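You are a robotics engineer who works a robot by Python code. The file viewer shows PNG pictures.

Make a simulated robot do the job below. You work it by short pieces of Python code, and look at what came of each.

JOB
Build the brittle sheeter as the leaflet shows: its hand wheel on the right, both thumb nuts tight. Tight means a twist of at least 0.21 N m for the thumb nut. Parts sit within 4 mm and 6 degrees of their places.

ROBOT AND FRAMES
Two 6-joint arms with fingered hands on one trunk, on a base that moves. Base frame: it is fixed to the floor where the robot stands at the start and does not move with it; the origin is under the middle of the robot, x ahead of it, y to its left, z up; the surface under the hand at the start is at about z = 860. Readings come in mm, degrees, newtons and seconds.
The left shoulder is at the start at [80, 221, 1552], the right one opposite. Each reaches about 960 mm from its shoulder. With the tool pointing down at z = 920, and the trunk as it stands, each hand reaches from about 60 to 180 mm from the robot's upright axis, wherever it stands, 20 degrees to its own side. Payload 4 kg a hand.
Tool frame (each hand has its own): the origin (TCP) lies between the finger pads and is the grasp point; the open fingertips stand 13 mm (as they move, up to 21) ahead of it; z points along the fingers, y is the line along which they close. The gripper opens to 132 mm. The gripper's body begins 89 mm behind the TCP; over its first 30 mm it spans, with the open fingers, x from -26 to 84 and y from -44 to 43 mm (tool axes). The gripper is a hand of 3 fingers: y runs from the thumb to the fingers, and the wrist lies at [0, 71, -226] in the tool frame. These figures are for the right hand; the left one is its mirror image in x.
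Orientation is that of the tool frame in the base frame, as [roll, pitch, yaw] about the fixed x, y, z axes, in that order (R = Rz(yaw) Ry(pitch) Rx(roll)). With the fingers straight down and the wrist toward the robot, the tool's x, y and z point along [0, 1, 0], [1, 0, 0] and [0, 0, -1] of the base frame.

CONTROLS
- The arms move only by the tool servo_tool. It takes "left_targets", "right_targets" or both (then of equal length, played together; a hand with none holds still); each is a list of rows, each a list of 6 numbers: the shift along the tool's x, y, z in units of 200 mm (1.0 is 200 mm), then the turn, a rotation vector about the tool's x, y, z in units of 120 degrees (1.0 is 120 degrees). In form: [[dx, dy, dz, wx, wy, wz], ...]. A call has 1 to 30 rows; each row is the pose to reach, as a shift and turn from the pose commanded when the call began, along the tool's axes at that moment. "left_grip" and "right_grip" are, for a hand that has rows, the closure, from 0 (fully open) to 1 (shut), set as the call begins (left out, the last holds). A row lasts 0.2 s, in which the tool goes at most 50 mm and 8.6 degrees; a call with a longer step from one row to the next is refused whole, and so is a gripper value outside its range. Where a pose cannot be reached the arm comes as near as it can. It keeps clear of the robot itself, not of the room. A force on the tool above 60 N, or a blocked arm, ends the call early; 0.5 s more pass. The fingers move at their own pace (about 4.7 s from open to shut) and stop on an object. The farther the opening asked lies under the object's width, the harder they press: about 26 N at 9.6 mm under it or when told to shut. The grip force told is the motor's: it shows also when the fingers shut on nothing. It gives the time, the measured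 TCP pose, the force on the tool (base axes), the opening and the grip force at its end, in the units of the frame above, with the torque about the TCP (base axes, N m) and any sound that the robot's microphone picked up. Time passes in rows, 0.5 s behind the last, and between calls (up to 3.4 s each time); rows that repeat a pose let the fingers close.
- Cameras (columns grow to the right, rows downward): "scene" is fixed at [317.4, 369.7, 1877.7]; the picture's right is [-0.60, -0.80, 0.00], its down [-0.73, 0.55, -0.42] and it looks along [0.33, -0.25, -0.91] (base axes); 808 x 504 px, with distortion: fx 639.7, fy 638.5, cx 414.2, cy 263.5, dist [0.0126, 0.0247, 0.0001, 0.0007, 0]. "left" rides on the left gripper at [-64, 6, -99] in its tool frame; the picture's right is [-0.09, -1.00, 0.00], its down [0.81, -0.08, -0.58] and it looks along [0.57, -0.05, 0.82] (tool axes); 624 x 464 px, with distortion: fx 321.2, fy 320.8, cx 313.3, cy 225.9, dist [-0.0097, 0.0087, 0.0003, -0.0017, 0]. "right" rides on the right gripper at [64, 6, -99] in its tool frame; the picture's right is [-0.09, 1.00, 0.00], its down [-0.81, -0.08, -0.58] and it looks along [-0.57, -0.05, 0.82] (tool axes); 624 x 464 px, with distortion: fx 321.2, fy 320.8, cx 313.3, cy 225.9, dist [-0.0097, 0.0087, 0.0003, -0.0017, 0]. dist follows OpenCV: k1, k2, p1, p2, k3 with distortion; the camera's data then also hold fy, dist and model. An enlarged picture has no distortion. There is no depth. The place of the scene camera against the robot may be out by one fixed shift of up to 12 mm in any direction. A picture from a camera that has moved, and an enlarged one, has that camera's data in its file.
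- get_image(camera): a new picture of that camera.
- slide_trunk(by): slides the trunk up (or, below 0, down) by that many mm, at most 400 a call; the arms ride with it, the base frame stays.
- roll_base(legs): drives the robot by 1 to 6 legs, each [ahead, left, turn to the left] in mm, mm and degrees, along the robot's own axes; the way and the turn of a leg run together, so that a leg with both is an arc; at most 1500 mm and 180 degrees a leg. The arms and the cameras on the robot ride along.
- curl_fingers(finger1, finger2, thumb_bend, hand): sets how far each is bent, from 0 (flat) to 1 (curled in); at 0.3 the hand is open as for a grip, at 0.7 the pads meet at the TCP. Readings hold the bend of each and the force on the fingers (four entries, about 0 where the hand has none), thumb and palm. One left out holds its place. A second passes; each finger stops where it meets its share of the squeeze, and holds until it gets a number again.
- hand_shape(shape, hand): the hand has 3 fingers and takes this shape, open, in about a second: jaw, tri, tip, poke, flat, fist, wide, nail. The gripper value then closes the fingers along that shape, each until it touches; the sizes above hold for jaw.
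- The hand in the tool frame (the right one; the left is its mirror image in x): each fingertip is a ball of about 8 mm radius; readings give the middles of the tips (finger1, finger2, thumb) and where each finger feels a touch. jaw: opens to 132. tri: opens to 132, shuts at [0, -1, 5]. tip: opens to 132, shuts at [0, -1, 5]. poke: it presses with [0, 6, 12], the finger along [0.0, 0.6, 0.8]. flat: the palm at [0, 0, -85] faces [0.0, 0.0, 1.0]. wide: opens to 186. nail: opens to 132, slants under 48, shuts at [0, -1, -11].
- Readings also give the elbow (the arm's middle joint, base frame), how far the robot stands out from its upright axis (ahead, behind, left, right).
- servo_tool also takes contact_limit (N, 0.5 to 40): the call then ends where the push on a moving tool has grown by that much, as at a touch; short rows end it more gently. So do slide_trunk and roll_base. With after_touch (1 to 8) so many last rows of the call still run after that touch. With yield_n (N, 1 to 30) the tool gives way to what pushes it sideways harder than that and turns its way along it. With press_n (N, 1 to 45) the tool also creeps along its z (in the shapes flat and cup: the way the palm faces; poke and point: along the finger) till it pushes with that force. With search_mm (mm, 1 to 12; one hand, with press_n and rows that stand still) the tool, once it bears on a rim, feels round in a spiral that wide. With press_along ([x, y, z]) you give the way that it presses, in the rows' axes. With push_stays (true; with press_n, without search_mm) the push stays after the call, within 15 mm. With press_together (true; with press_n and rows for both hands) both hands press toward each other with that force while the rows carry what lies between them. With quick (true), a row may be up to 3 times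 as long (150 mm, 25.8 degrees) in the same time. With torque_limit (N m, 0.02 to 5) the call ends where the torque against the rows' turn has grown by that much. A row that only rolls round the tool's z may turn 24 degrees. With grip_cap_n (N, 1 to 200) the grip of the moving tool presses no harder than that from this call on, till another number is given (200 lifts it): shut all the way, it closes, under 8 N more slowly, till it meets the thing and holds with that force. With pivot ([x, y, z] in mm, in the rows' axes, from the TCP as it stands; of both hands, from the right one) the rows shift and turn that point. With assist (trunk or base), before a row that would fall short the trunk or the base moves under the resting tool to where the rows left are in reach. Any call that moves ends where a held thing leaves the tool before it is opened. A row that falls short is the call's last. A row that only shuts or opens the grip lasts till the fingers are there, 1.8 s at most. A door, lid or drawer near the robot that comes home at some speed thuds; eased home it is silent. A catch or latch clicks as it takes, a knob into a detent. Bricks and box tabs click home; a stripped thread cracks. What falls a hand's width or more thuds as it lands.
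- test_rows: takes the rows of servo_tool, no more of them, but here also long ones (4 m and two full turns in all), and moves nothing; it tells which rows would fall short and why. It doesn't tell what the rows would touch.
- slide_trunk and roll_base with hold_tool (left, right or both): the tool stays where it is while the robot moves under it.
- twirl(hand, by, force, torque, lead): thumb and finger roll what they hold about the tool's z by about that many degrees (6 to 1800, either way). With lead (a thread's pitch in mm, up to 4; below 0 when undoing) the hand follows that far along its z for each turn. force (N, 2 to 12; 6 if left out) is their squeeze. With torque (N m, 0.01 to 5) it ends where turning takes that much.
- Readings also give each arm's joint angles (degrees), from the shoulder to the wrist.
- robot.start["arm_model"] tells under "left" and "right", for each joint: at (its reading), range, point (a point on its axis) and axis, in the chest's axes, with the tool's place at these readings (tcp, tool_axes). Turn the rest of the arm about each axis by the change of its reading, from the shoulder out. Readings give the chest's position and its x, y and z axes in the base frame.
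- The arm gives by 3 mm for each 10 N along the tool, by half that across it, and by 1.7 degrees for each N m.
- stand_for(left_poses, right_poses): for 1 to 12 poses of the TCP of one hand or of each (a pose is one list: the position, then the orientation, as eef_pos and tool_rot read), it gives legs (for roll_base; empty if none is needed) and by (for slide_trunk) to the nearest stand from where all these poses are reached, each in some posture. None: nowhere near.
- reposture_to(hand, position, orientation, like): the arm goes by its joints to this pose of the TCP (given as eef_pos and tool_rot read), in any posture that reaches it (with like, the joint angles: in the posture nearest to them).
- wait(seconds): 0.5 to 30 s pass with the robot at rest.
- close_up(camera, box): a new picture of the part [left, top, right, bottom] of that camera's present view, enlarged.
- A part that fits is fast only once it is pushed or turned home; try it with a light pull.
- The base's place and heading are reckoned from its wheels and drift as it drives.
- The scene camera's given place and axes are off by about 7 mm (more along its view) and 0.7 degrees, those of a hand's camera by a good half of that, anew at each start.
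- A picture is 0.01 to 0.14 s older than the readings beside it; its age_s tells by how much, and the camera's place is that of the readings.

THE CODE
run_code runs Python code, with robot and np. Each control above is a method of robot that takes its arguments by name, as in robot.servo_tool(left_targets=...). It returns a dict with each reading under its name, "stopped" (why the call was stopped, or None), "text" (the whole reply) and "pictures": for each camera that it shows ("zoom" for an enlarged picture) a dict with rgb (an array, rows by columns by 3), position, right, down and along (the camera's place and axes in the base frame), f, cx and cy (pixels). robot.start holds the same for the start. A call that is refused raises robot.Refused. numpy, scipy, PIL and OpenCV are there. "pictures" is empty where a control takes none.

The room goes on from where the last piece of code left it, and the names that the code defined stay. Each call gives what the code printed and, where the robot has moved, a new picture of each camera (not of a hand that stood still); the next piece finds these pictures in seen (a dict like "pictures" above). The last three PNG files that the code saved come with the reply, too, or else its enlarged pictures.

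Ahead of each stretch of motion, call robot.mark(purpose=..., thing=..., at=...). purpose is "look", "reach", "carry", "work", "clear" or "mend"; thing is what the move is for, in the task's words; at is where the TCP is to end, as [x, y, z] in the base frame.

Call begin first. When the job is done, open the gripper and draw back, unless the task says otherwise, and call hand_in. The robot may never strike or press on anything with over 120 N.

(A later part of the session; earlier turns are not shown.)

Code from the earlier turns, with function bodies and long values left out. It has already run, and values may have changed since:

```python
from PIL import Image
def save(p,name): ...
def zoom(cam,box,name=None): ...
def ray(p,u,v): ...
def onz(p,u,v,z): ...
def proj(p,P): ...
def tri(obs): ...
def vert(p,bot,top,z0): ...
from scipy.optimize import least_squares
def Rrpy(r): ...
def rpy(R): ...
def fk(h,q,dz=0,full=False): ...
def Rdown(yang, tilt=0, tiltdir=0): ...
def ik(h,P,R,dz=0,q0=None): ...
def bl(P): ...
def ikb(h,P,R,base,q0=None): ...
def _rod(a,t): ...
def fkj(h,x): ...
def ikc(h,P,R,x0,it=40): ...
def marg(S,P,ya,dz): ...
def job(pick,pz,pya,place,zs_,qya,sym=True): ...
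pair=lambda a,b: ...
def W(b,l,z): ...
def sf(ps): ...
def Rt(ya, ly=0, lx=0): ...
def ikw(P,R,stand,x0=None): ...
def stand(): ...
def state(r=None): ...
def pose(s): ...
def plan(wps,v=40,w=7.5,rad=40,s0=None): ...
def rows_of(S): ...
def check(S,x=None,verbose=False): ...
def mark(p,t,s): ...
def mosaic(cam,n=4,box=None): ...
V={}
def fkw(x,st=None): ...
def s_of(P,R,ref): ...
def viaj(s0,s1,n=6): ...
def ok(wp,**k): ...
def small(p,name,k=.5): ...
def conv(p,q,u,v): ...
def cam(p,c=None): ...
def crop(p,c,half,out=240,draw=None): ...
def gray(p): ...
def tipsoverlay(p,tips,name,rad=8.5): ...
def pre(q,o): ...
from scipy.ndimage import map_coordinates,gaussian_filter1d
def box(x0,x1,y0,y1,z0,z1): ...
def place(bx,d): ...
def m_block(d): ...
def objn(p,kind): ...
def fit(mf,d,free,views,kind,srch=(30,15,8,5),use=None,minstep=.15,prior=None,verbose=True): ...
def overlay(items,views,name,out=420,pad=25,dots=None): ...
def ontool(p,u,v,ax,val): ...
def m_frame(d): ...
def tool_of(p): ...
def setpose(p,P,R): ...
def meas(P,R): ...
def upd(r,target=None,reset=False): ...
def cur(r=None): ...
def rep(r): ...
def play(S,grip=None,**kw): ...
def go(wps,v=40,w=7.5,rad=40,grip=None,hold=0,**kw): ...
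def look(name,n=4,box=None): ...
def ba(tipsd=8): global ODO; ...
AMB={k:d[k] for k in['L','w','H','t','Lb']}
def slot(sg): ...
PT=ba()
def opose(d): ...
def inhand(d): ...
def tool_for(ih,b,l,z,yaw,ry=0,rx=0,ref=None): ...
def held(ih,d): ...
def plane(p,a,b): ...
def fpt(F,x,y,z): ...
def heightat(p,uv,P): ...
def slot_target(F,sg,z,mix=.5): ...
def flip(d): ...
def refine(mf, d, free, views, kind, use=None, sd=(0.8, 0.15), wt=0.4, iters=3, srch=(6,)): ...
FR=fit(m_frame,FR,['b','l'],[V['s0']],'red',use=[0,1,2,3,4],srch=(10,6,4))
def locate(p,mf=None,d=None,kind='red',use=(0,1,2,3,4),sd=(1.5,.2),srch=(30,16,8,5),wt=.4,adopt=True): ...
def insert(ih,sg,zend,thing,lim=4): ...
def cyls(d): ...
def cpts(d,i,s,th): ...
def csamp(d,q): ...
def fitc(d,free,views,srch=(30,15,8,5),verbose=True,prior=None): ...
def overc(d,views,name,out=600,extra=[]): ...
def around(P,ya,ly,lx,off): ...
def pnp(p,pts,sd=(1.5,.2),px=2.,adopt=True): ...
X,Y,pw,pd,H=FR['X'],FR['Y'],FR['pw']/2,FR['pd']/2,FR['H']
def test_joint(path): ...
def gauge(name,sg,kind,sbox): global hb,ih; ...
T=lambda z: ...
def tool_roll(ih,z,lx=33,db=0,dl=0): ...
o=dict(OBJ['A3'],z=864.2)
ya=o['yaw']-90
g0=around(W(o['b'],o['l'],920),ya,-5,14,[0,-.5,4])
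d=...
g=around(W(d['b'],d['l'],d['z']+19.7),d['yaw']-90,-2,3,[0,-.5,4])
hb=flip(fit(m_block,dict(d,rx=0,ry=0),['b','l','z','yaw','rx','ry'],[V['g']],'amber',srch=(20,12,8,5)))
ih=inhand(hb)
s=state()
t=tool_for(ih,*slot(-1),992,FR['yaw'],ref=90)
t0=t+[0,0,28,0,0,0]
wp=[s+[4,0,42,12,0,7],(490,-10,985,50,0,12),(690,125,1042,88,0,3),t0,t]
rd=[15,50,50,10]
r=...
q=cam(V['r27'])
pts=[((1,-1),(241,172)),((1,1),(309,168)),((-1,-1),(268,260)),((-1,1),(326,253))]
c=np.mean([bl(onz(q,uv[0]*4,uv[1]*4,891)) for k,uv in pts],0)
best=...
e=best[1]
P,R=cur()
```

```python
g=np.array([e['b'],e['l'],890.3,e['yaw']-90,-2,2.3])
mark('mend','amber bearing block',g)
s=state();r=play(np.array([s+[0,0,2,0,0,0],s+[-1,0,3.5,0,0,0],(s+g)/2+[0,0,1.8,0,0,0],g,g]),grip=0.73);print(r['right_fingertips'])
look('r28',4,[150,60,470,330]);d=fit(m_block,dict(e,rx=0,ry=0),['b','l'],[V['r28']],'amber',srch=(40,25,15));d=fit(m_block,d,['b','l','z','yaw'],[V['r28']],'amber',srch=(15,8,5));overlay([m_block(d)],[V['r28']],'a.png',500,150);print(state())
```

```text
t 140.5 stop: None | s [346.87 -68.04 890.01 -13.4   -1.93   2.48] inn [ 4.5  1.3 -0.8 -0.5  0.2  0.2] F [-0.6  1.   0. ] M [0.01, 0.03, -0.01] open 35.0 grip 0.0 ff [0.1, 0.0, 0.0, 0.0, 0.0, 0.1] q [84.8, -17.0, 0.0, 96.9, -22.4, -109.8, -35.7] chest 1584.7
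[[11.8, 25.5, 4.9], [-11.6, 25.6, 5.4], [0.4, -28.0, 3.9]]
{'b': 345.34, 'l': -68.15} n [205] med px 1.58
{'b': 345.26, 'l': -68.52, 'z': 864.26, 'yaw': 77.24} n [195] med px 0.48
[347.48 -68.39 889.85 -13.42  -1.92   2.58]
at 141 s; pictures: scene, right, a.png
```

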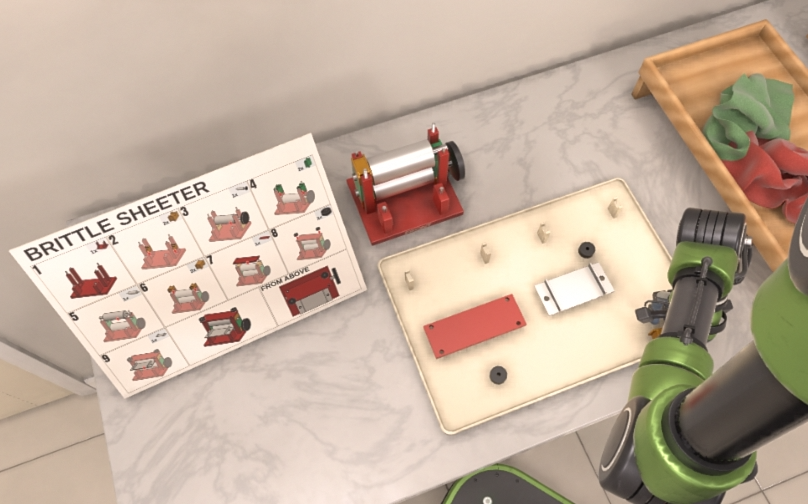

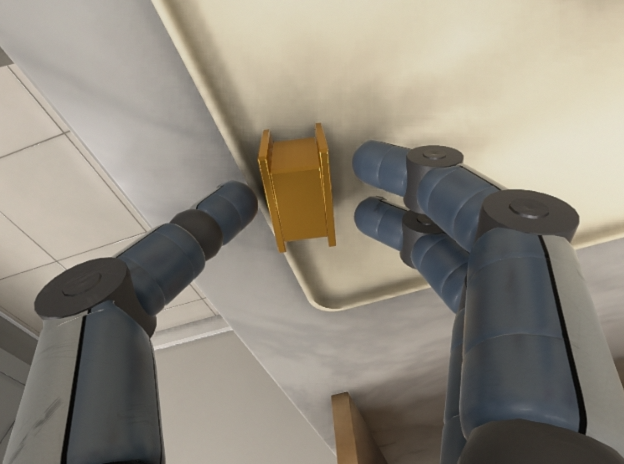

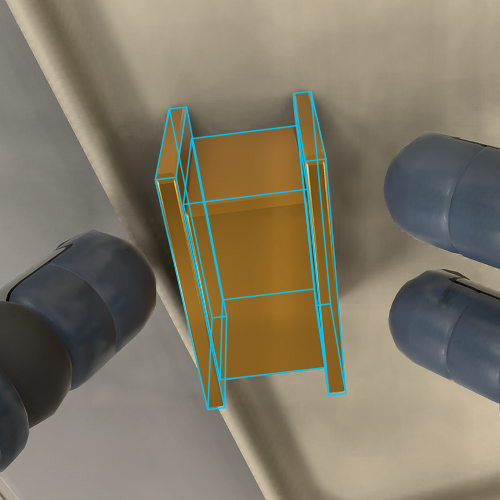

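```python
r=go([(d['b']+.8,d['l'],889.2,d['yaw']-90,-1.5,2.3)],grip=1.0,hold=4,grip_cap_n=12);print(r['right_fingertips'])
look('g',4,[180,90,440,300]);hb=flip(fit(m_block,dict(d,rx=0,ry=0),['b','l','z','yaw','rx','ry'],[V['g']],'amber',srch=(25,15,8,5)));hb['yaw']+=180;hb['rx']*=-1;hb['ry']*=-1
hb=flip(hb);ih=inhand(hb);print(ih[0])
s=state();t=tool_for(ih,*slot(-1),992,FR['yaw'],ref=90);t0=t+[0,0,28,0,0,0];print(t)
wp=[s+[4,0,42,12,0,7],(490,-10,985,50,0,12),(690,125,1042,88,0,3),t0,t];rd=[15,50,50,10]
if min(r['right_finger forces'][:2])>3 and r['right_touch'][2][2]<8 and abs(t[3]-90)<8 and ok(wp,rad=rd):
    mark('carry','amber bearing block',t);r=go(wp,rad=rd,hold=1);gauge('r26',-1,'amber',[370,80,500,230])
```

```text
t 141.8 stop: None | s [346.62 -68.32 888.83 -12.69  -1.45   2.32] inn [ 2.3  0.8 -1.5 -0.1  0.2 -0.3] F [0.2 0.8 0.6] M [0.0, 0.0, 0.03] open 19.4 grip 12.0 ff [5.9, 5.9, 0.0, 0.0, 11.9, 0.1] q [85.1, -16.8, 0.0, 96.5, -23.0, -109.6, -37.1] chest 1584.7
    {'left_mean force': [-0.1, -0.17, 0.06], 'right_mean force': [-0.08, -0.14, 0.14], 'right_touch': [[12.3, 13.0, 5.4], [-11.2, 11.7, 5.0], [-0.4, -10.9, 3.2]]}
[[12.3, 18.2, 4.3], [-11.6, 17.9, 6.2], [0.6, -16.8, 4.2]]
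{'b': 347.01, 'l': -68.6, 'z': 865.53, 'yaw': 77.04, 'rx': 1.12, 'ry': 0.37} n [182] med px 0.42
[ 0.47 -0.64 23.56]
[ 769.38  158.13 1015.56   89.77   -1.07    3.46]
rows 19 jmin [  26.  -23.   68.  -38. -111.  -88.] jmax [ 85.  26. 113. -24. -99. -39.] err 0.0
t 146.2 stop: None | s [ 769.56  157.87 1015.65   89.81   -1.06    3.44] inn [ 0.9 -1.3  0.4  0.1  0.1 -0.2] F [ 0.1  0.1 -1. ] M [0.03, 0.01, -0.01] open 19.2 grip 11.8 ff [5.8, 5.9, 0.1, 0.0, 11.8, 0.0] q [26.3, 25.2, 0.0, 68.4, -36.5, -98.4, -82.9] chest 1585.2
    {'right_touch': [[12.0, 14.2, 4.6], [-11.4, 12.1, 4.5], [0.3, -11.2, 4.7]]}
locate [-1.89  0.16  3.85  0.14  0.13  0.1 ] n 59 med 0.07
{'b': 767.67, 'l': 158.73, 'z': 995.97, 'yaw': -0.28, 'rx': 0.13, 'ry': -0.58} n [191] med px 0.43
[ 0.23 -0.6  23.63] [769.35 158.91]
{'b': 768.35, 'l': 160.23} n [58] med px 0.61
at 146 s; pictures: scene, right, b.png, a.png
```

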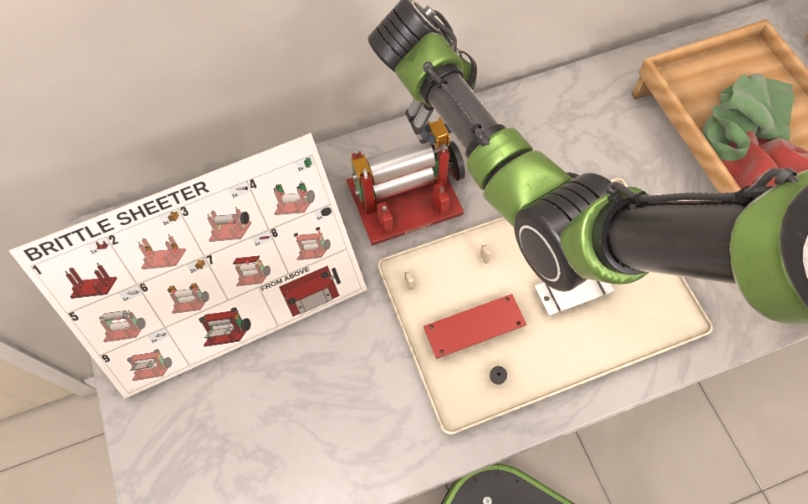

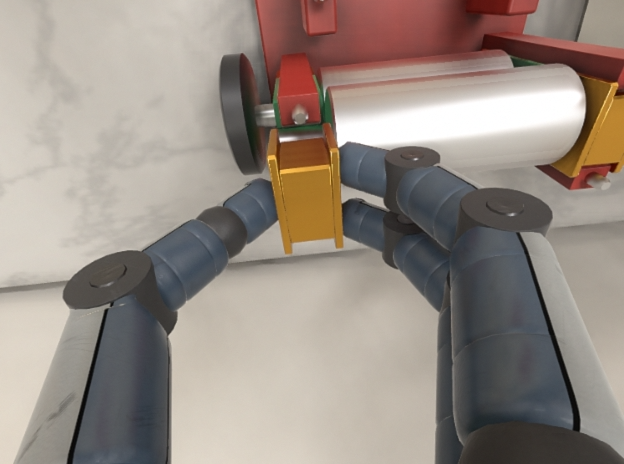

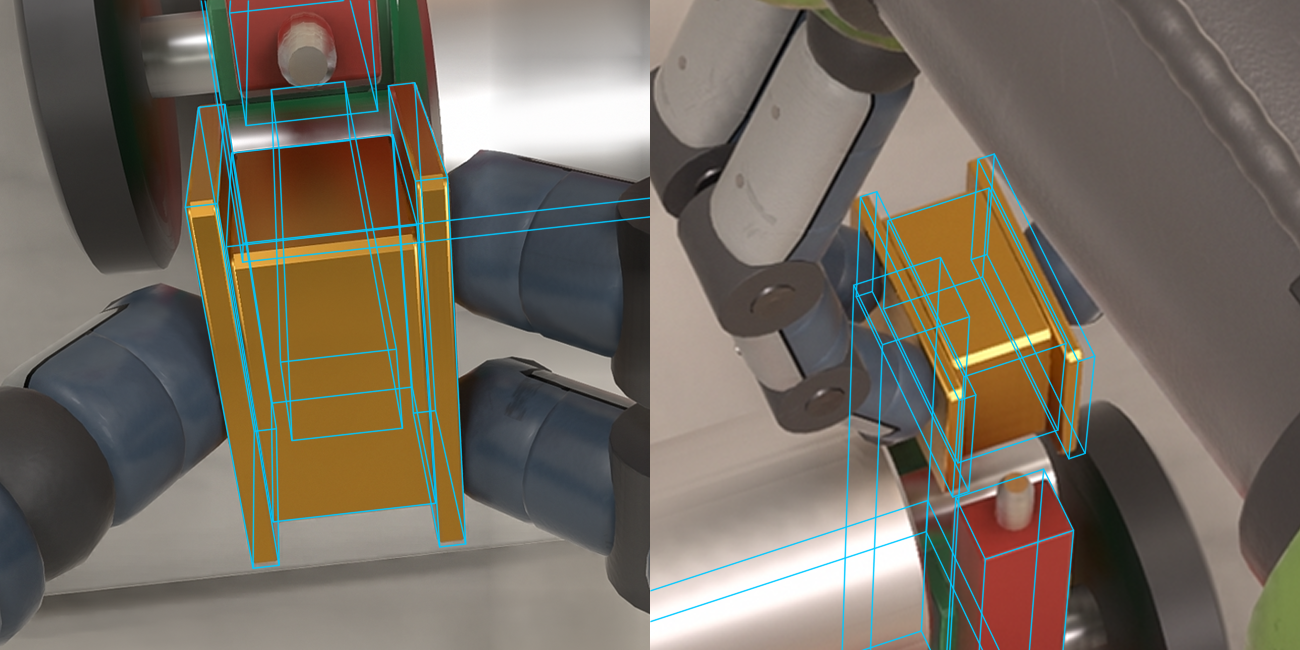

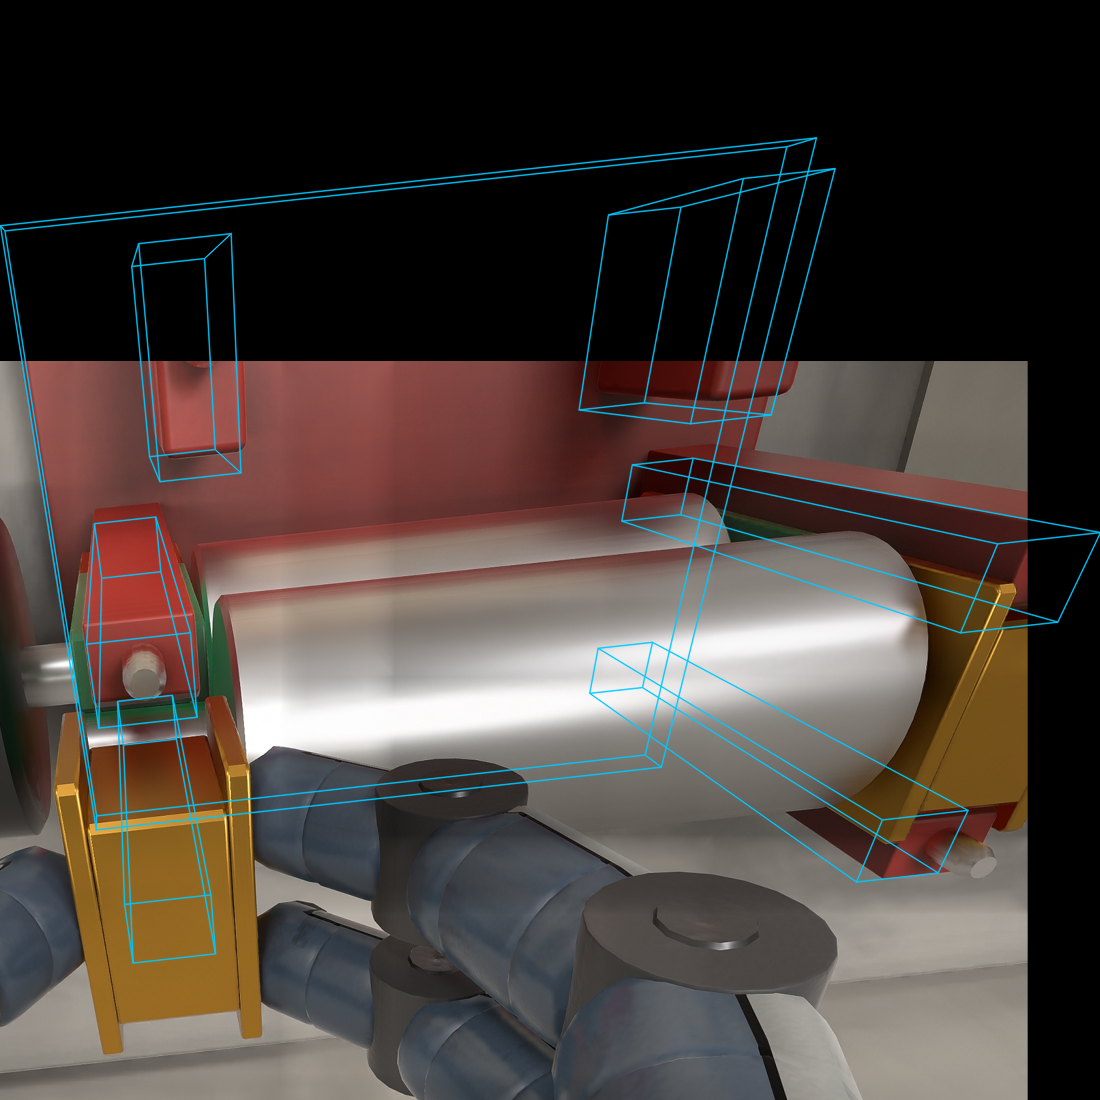

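```python
def uncrop(p,bx,out,pad):
    u=proj(cam(p),bx.reshape(-1,3));c=(u.min(0)+u.max(0))/2;half=(u.max(0)-u.min(0)).max()/2+pad
    return lambda x,y:c-half+np.array([x,y])*2*half/out
U=uncrop(V['r26'],m_frame(FR),1100,0)
pts=[(fpt(FR,-X,-Y,H+8.8),U(144,683)),(fpt(FR,X,Y,H+8.8),U(984,867)),(fpt(FR,-X-pd,-Y-pw,H),U(82,624)),(fpt(FR,-X-pd,-Y+pw,H),U(193,613)),(fpt(FR,-X-pd,-Y-pw,0),U(94,510)),(fpt(FR,-X-pd,-Y+pw,0),U(162,503)),(fpt(FR,-X-pd,Y-pw,0),U(649,452))]
setpose(V['r26'],*pose([769.56,157.87,1015.65,89.81,-1.06,3.44]));pnp(V['r26'],pts,px=3)
hb=fit(m_block,held(ih,hb),['b','l','z','yaw','rx','ry'],[V['r26']],'amber',srch=(8,5));ih=inhand(hb);print(slot(-1))
hs=fit(m_block,hb,['b','l'],[V['sr26']],'amber',srch=(10,6,4))
overlay([m_block(hb),m_frame(FR)],[V['r26'],V['sr26']],'b.png',650,120);overlay([m_frame(FR)],[V['r26']],'a.png',1100,0);
```

```text
pnp [ 1.73 -0.1  -0.69 -0.21  0.23  0.21] [ 1.1  1.  -0.6 -0.7  2.1  1.5 -1.   0.5  2.2 -0.6 -5.3 -0.2  0.4 -2.5]
{'b': 771.4, 'l': 158.52, 'z': 991.34, 'yaw': -0.21, 'rx': -0.18, 'ry': -0.53} n [189] med px 0.39
[769.35 158.91]
{'b': 771.39, 'l': 158.65} n [57] med px 0.47
at 146 s; pictures: b.png, a.png
```

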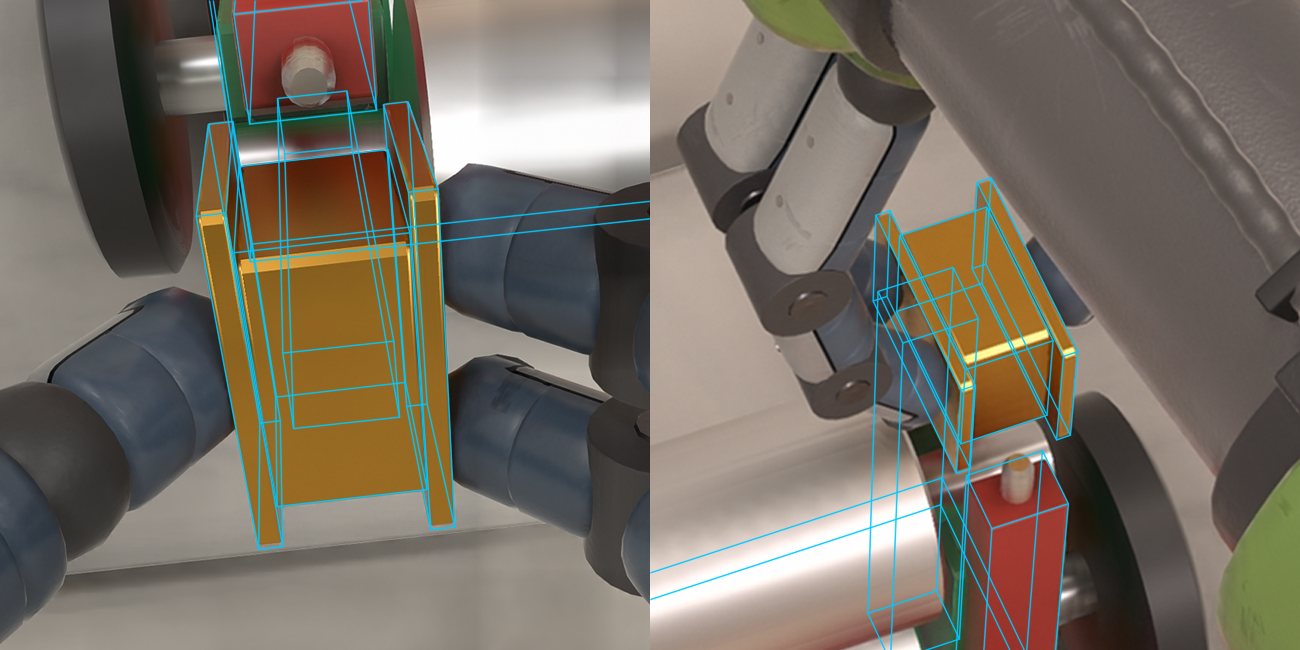

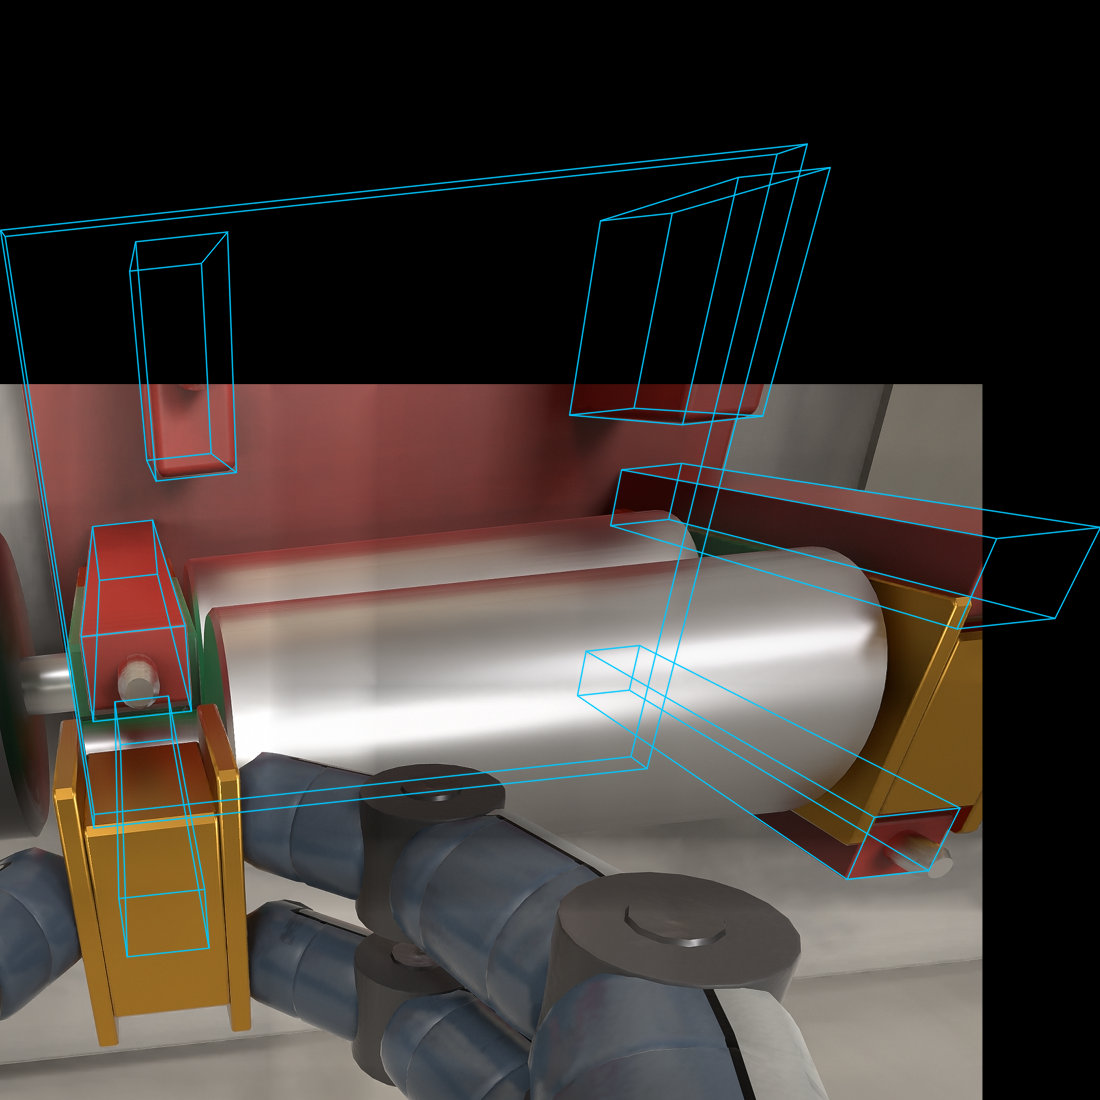

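```python
e=fit(m_block,dict(AMB,b=slot(1)[0],l=slot(1)[1],z=960,yaw=FR['yaw']),['l','z'],[V['r26'],V['s25']],'amber',srch=(15,8,4))
r=insert(ih,-1,973.3,'amber bearing block',lim=5)
a=zoom('scene',[390,110,490,230],'b.png')
def m_lid(d): return place([box(-d['Wd']/2,d['Wd']/2,-d['Ln']/2,d['Ln']/2,-d['T'],0)],d)
c=np.mean([bl(PT[k]) for k in('lBL','lBR','lFL','lFR')],0)
vs=[V[k] for k in('s0','r3','r8','r16','r18','r15')]
LID=fit(m_lid,dict(b=c[0],l=c[1],z=c[2],yaw=-.6,Wd=58,Ln=160,T=8),['b','l','z','yaw','Wd','Ln','T'],vs,'red',srch=(15,8,5));print(c,[bl(PT[k]) for k in('lBL','lBR','lFL','lFR')])
Image.fromarray(np.vstack([overlay([m_lid(LID)],vs[:3],None,450),overlay([m_lid(LID)],vs[3:],None,450)])).save('a.png')
```

```text
{'l': 295.26, 'z': 961.99} n [38, 50] med px 0.99
t 148.3 stop: None | s [769.46 158.08 997.02  89.69  -0.32   3.41] inn [ 0.1 -0.2  1.3  0.  -0.2  0.3] F [ 0.   0.  -1.6] M [0.03, -0.01, 0.01] open 18.7 grip 11.5 ff [6.0, 5.3, 0.0, 0.1, 11.3, 0.0] q [26.4, 25.6, 0.0, 65.2, -36.0, -96.7, -80.9] chest 1585.2
    {'right_touch': [[12.3, 12.0, 5.0], [-10.6, 11.8, 4.7], [-0.4, -10.9, 3.8]]}
{'b': 479.81, 'l': 210.08, 'z': 880.09, 'yaw': -0.78, 'Wd': 57.09, 'Ln': 159.7, 'T': 8.12} n [129, 123, 119, 80, 76, 54] med px 0.61
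[478.72 210.31 881.02] [array([502.17, 277.99, 880.98]), array([500.27, 141.93, 881.23]), array([457.13, 278.69, 880.76]), array([455.31, 142.63, 881.12])]
at 148 s; pictures: scene, right, b.png, a.png
```

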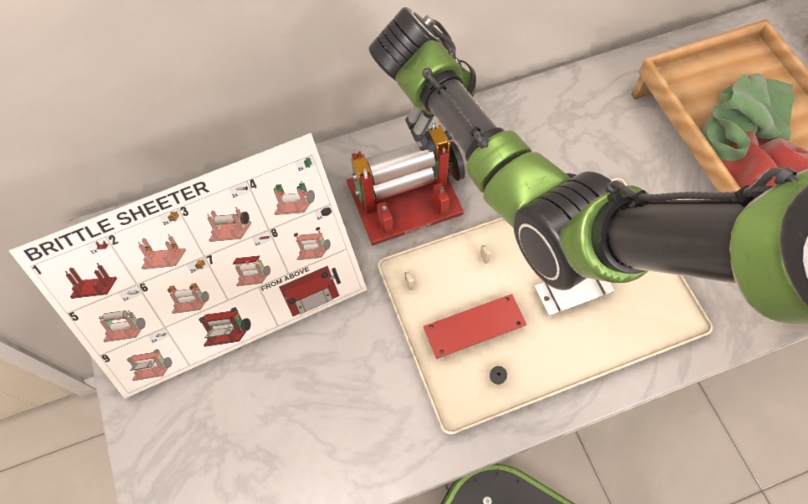

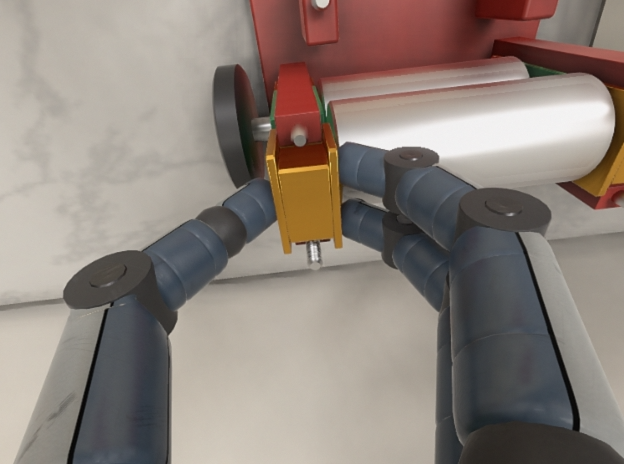

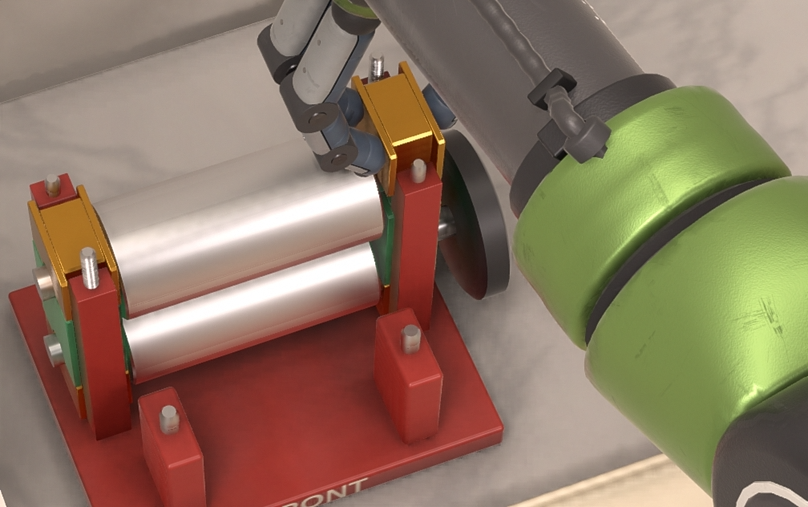

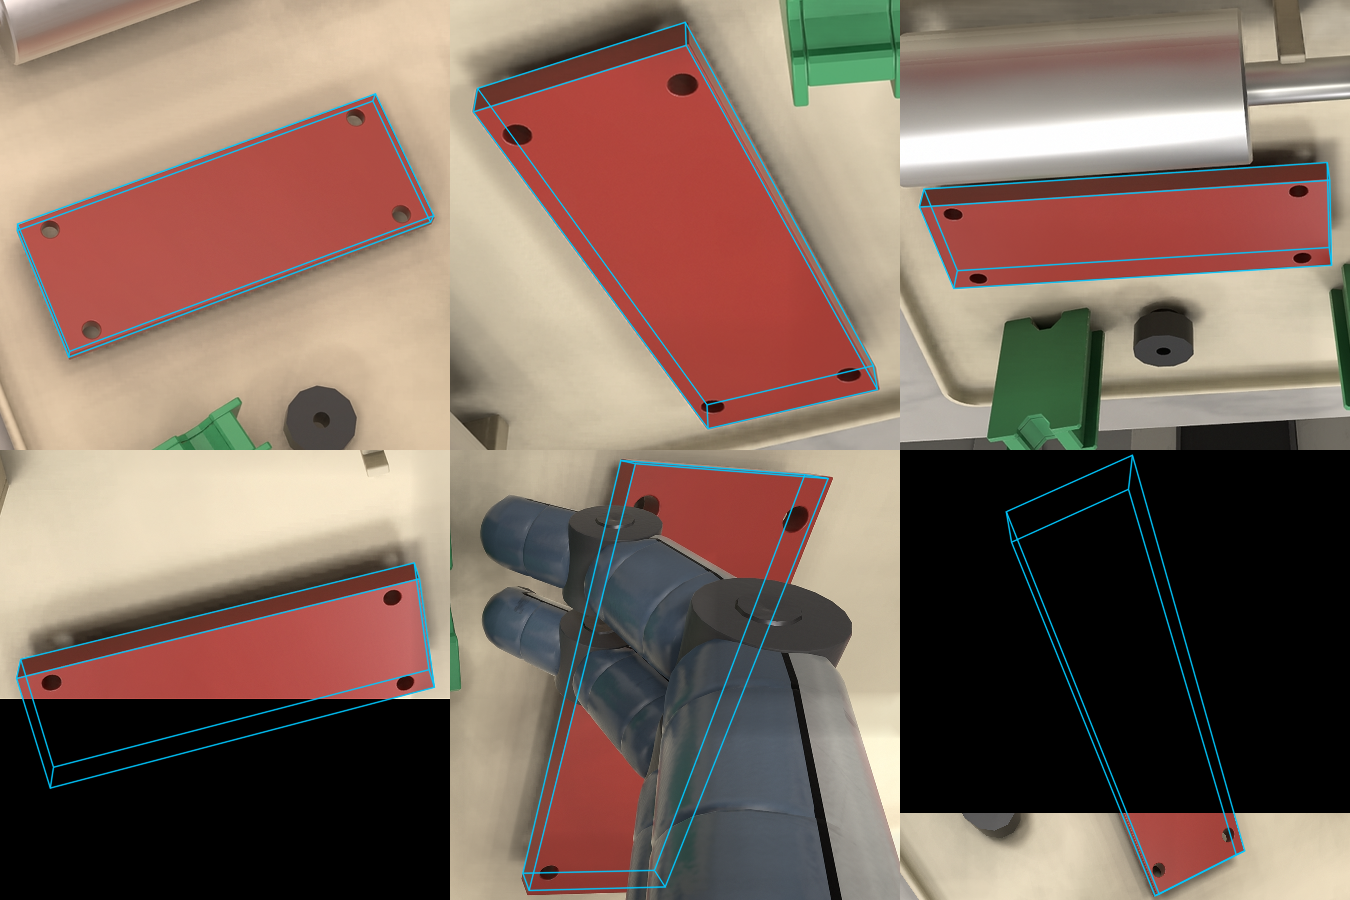

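```python
s=state();g=around(fpt(LID,0,-7,-4.2),LID['yaw']+180,0,1.2,[0,-.5,4.4]);g0=g+[0,0,50,0,0,0]
wp=[s+[0,0,42,0,0,0],(640,195,1010,135,0,2),g0+[8,4,0,-5,0,0],g];rd=[12,50,25]
if ok(wp,rad=rd):
    mark('clear','amber bearing block',wp[0]);r=play([s+[0,0,1,0,0,0]]*2,grip=0.71)
    mark('reach','top plate',g);r=go(wp,rad=rd,hold=1,grip=0.455)
    look('r29');d=fit(m_lid,LID,['b','l'],[V['r29']],'red',srch=(40,25,15));d=fit(m_lid,d,['b','l','z','yaw'],[V['r29']],'red',srch=(15,8,5));small(V['r29'],'a.png');print(state(),r['right_fingertips'])
    V['s29']=mosaic('scene',6,[330,100,500,260])
    for sg in(1,-1): e=fit(m_block,dict(AMB,b=slot(sg)[0],l=slot(sg)[1],z=961,yaw=FR['yaw']),['z'],[V['s29']],'amber',srch=(10,6,4))
    small(V['s29'],'b.png',1)
```

```text
rows 15 jmin [   9.  -25.   66.  -38. -102. -138.] jmax [ 26.  26. 109. -26. -44. -82.] err 0.0
t 149.3 stop: None | s [769.46 158.01 998.29  89.66  -0.34   3.41] inn [-0.  -0.5  2.2  0.  -0.2  0.2] F [-0.7  0.1  0.2] M [0.01, -0.01, 0.0] open 36.8 grip 0.0 ff [0.0, 0.1, 0.1, 0.0, 0.0, 0.1] q [26.4, 25.5, 0.0, 65.4, -36.0, -96.9, -81.0] chest 1585.2
t 153.6 stop: None | s [479.72 203.24 880.16 179.19  -0.06   1.12] inn [ 2.7  1.  -0.9  0.5 -0.4  0.2] F [ 1.   0.7 -0.4] M [-0.03, 0.01, 0.01] open 72.4 grip 0.1 ff [0.0, 0.1, 0.1, 0.0, 0.0, 0.0] q [10.2, -25.1, 0.0, 100.6, -25.4, -42.2, -138.2] chest 1585.3
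{'b': 479.28, 'l': 208.69} n [114] med px 1.67
{'b': 479.46, 'l': 206.49, 'z': 881.62, 'yaw': -0.61} n [113] med px 0.48
[479.66 203.36 880.29 179.18  -0.11   1.07] [[12.1, 44.4, 5.2], [-11.8, 43.5, 4.9], [-0.1, -45.3, 4.6]]
{'z': 961.62} n [47] med px 1.02
{'z': 959.41} n [48] med px 1.0
at 154 s; pictures: scene, right, a.png, b.png
```

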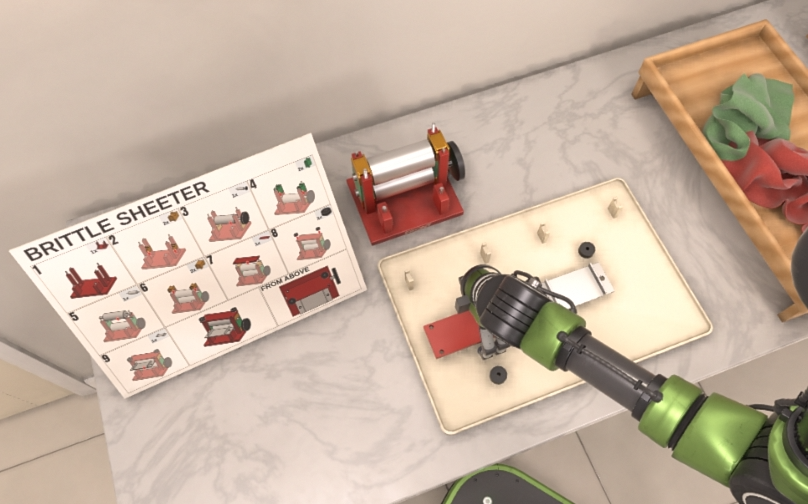

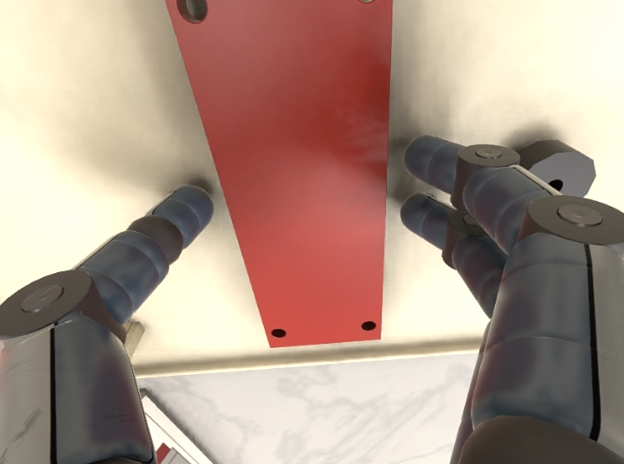

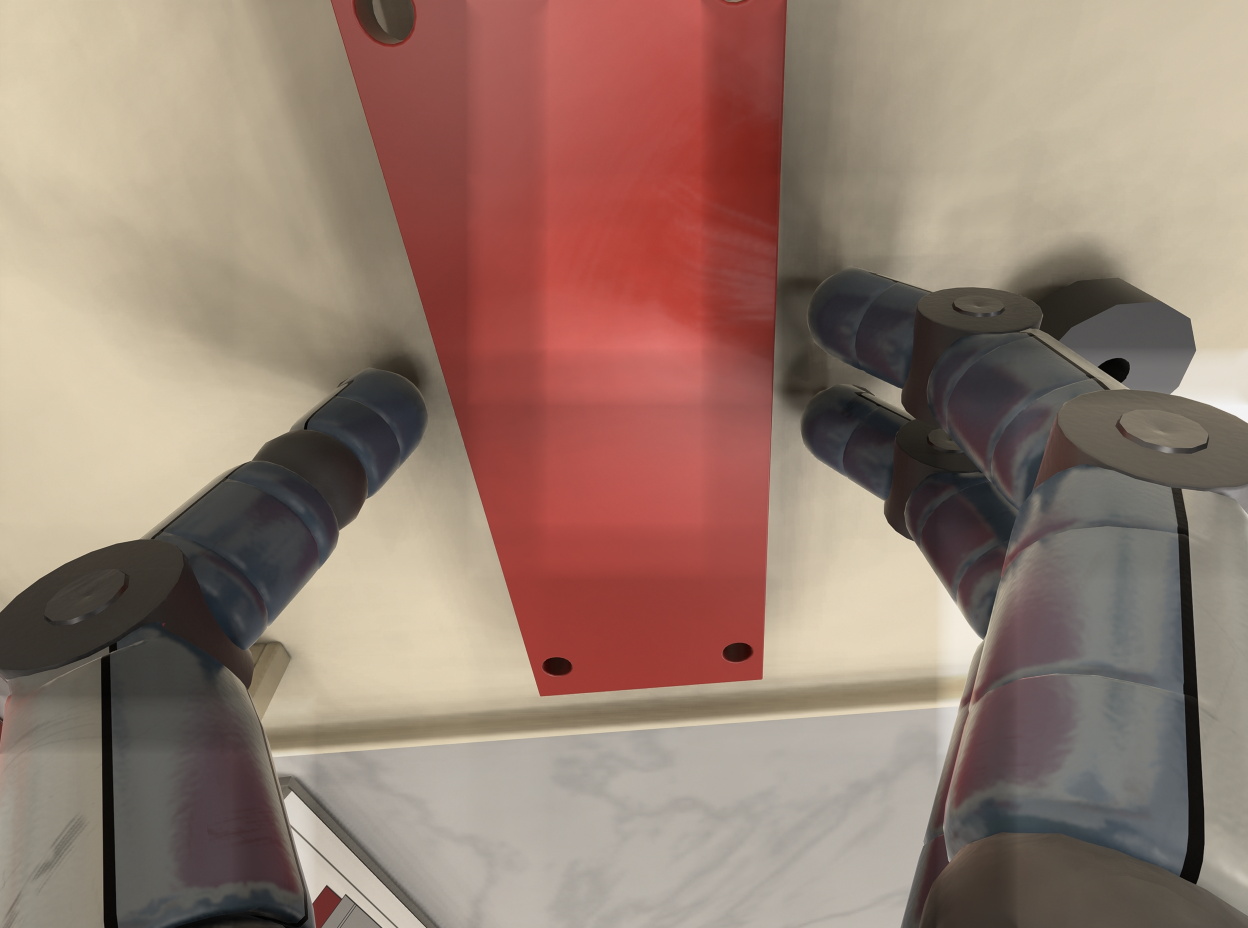

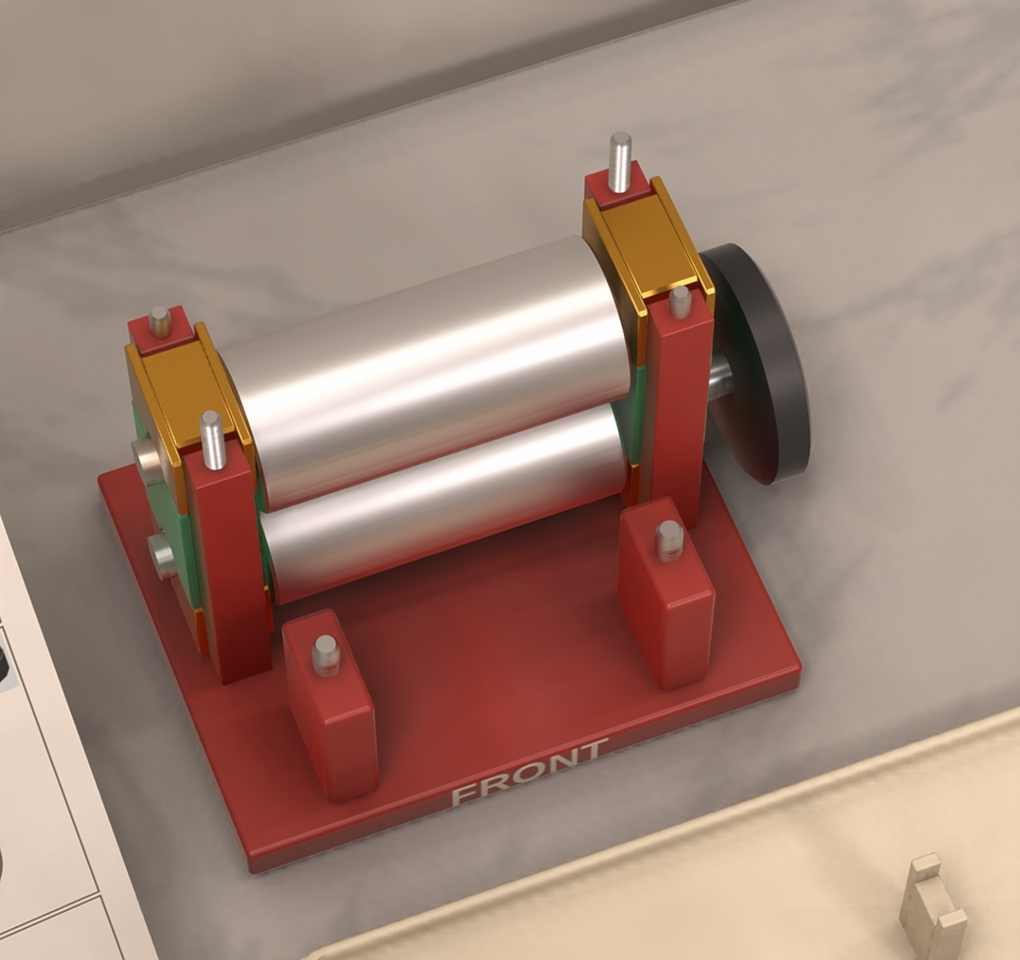

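```python
def hole(p,C,Rm,rad,sr=(14,7,4),sign=0):
    # refine the image centre of a circle (centre C, axes Rm) by its rim; returns pixel of the centre
    q=cam(p);th=np.linspace(0,2*np.pi,72,endpoint=False);c0=proj(q,C)[0];U0=proj(q,C+rad*np.c_[np.cos(th),np.sin(th),0*th]@Rm.T)-c0;x=np.array([0,0,1.]);H_,W_=p['rgb'].shape[:2]
    T=np.roll(U0,-1,0)-np.roll(U0,1,0);N=np.c_[T[:,1],-T[:,0]];N/=np.linalg.norm(N,axis=1)[:,None];N*=np.sign((N*U0).sum(1))[:,None];G_=np.log(p['rgb'][...,0].astype(np.float32)+15)
    for r_ in sr:
        U=c0+x[:2]+U0*x[2];s=np.arange(-r_,r_+.01,.25);Xs=U[:,None]+s[None,:,None]*N[:,None];g=gaussian_filter1d(map_coordinates(G_,[Xs[...,1],Xs[...,0]],order=1,mode='nearest'),3,axis=1,order=1)
        g=g*sign if sign else np.abs(g);F=Xs[np.arange(72),g.argmax(1)];k=(U[:,1]>3)&(U[:,0]>3)&(U[:,0]<W_-3)
        s_=least_squares(lambda x:((c0+x[:2]+U0*x[2]-F)*N).sum(1)[k],x,loss='cauchy',f_scale=max(.7,r_/6));x=s_.x
    return c0+x[:2],x[2]*rad,np.median(np.abs(s_.fun))
def fit_holes(mf,d,p,holes,rad,kind='red',free=('b','l','z','yaw','rx','ry'),sign=1,wt=.25,prior=None):
    for it in range(2):
        fit(mf,d,['b'],[p],kind,srch=(8,),verbose=False);q,i,a,b,t,N,F=fit.data[0]
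        Hs=[hole(p,fpt(d,*h),opose(d)[1],rad,sign=sign) for h in holes]
        def f(x):
            dd={**d,**dict(zip(free,x))};b_=mf(dd)
            return np.r_[wt*((proj(q,b_[i,a]*(1-t)+b_[i,b]*t)-F)*N).sum(1),(proj(q,[fpt(dd,*h) for h in holes])-[h[0] for h in Hs]).ravel(),[(dd[k]-v[0])/v[1] for k,v in (prior or {}).items()]]
        s=least_squares(f,[d.get(k,0) for k in free],loss='soft_l1');d={**d,**dict(zip(free,s.x))}
    print({k:round(float(d[k]),2) for k in free},[(h[0].round(1).tolist(),round(float(h[1]),2),round(float(h[2]),2)) for h in Hs],s.fun[len(i):].round(1))
    return d
LH=[(X,-Y,0),(X,Y,0),(-X,Y,0)]
d=fit_holes(m_lid,d,V['r29'],LH,3.8,free=('b','l','z','yaw'))
g=around(fpt(d,0,-9,-4.3),d['yaw']+180,0,.8,[0,-.5,4.6])
r=go([g],grip=1.0,hold=4,grip_cap_n=18);print(r['right_fingertips'])
look('g');hl=fit(m_lid,dict(d,rx=0,ry=0),['b','l','z','yaw'],[V['g']],'red',srch=(25,15,8));hl=fit_holes(m_lid,hl,V['g'],LH,3.8);ih=inhand(hl);print(ih[0])
s=state();t=tool_for(ih,FR['b'],FR['l'],1021,FR['yaw'],ref=180);print(t)
wp=[s+[6,4,45,0,0,0],t+[-110,0,10,0,0,0],t+[-15,0,8,0,0,0],t];rd=[25,40,8]
if min(r['right_finger forces'][:2])>4 and ok(wp,rad=rd,v=30):
    mark('carry','top plate',t);r=go(wp,rad=rd,v=30,hold=1)
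    small(look('r30'),'a.png');V['s30']=mosaic('scene',6,[330,90,500,250]);small(V['s30'],'b.png',1)
```

```text
{'b': 479.51, 'l': 206.98, 'z': 881.39, 'yaw': -0.52} [([751.7, -19.9], 3.41, 1.21), ([1114.0, 1332.7], 3.59, 0.27), ([1474.6, 1304.5], 3.63, 0.23)] [ 1.8 -0.7 -1.8  1.   3.2 -1.9]
t 155.0 stop: None | s [478.94 198.19 881.68 179.41  -0.07   0.78] inn [-0.3  1.2 -0.1  0.1 -0.4  0.4] F [-0.1  0.9  0. ] M [0.0, -0.02, -0.01] open 52.7 grip 17.6 ff [8.6, 8.7, 0.1, 0.1, 17.3, 0.0] q [11.3, -25.6, 0.0, 100.9, -24.7, -41.7, -139.5] chest 1585.3
    {'left_mean force': [0.13, -0.07, 0.09], 'right_mean force': [0.17, -0.05, 0.22], 'right_touch': [[11.8, 29.6, 5.5], [-12.2, 29.0, 4.6], [-0.4, -29.3, 4.7]]}
[[11.8, 35.0, 4.9], [-12.1, 35.2, 5.3], [0.4, -35.1, 4.0]]
{'b': 478.8, 'l': 206.37, 'z': 883.15, 'yaw': -0.63} n [110] med px 0.8
{'b': 478.78, 'l': 207.08, 'z': 883.15, 'yaw': -0.63, 'rx': -0.33, 'ry': -0.43} [([771.3, 74.6], 3.63, 1.79), ([1117.6, 1360.5], 3.61, 0.24), ([1471.8, 1330.8], 3.65, 0.24)] [ 6.9 -0.  -2.4 -0.4  2.6 -0.6]
[-8.76  0.16 -1.61]
[ 770.01  218.26 1019.32  179.47   -0.45    1.21]
rows 14 jmin [  11.  -26.   83.  -24.  -67. -165.] jmax [  24.   16.  110.   -9.  -45. -140.] err 0.0
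t 158.8 stop: None | s [ 769.88  218.4  1019.15  179.45   -0.41    1.17] inn [-0.8  0.9 -1.   0.2  0.2  0.1] F [-0.2  0.3 -1.4] M [-0.04, 0.04, 0.01] open 52.5 grip 17.5 ff [8.7, 8.8, 0.0, 0.0, 17.7, 0.1] q [24.5, 14.7, 0.0, 84.0, -9.0, -60.5, -165.1] chest 1585.3
    {'right_touch': [[12.2, 29.0, 5.1], [-12.1, 29.0, 4.4], [0.1, -29.8, 3.6]]}
at 159 s; pictures: scene, right, a.png, b.png
```

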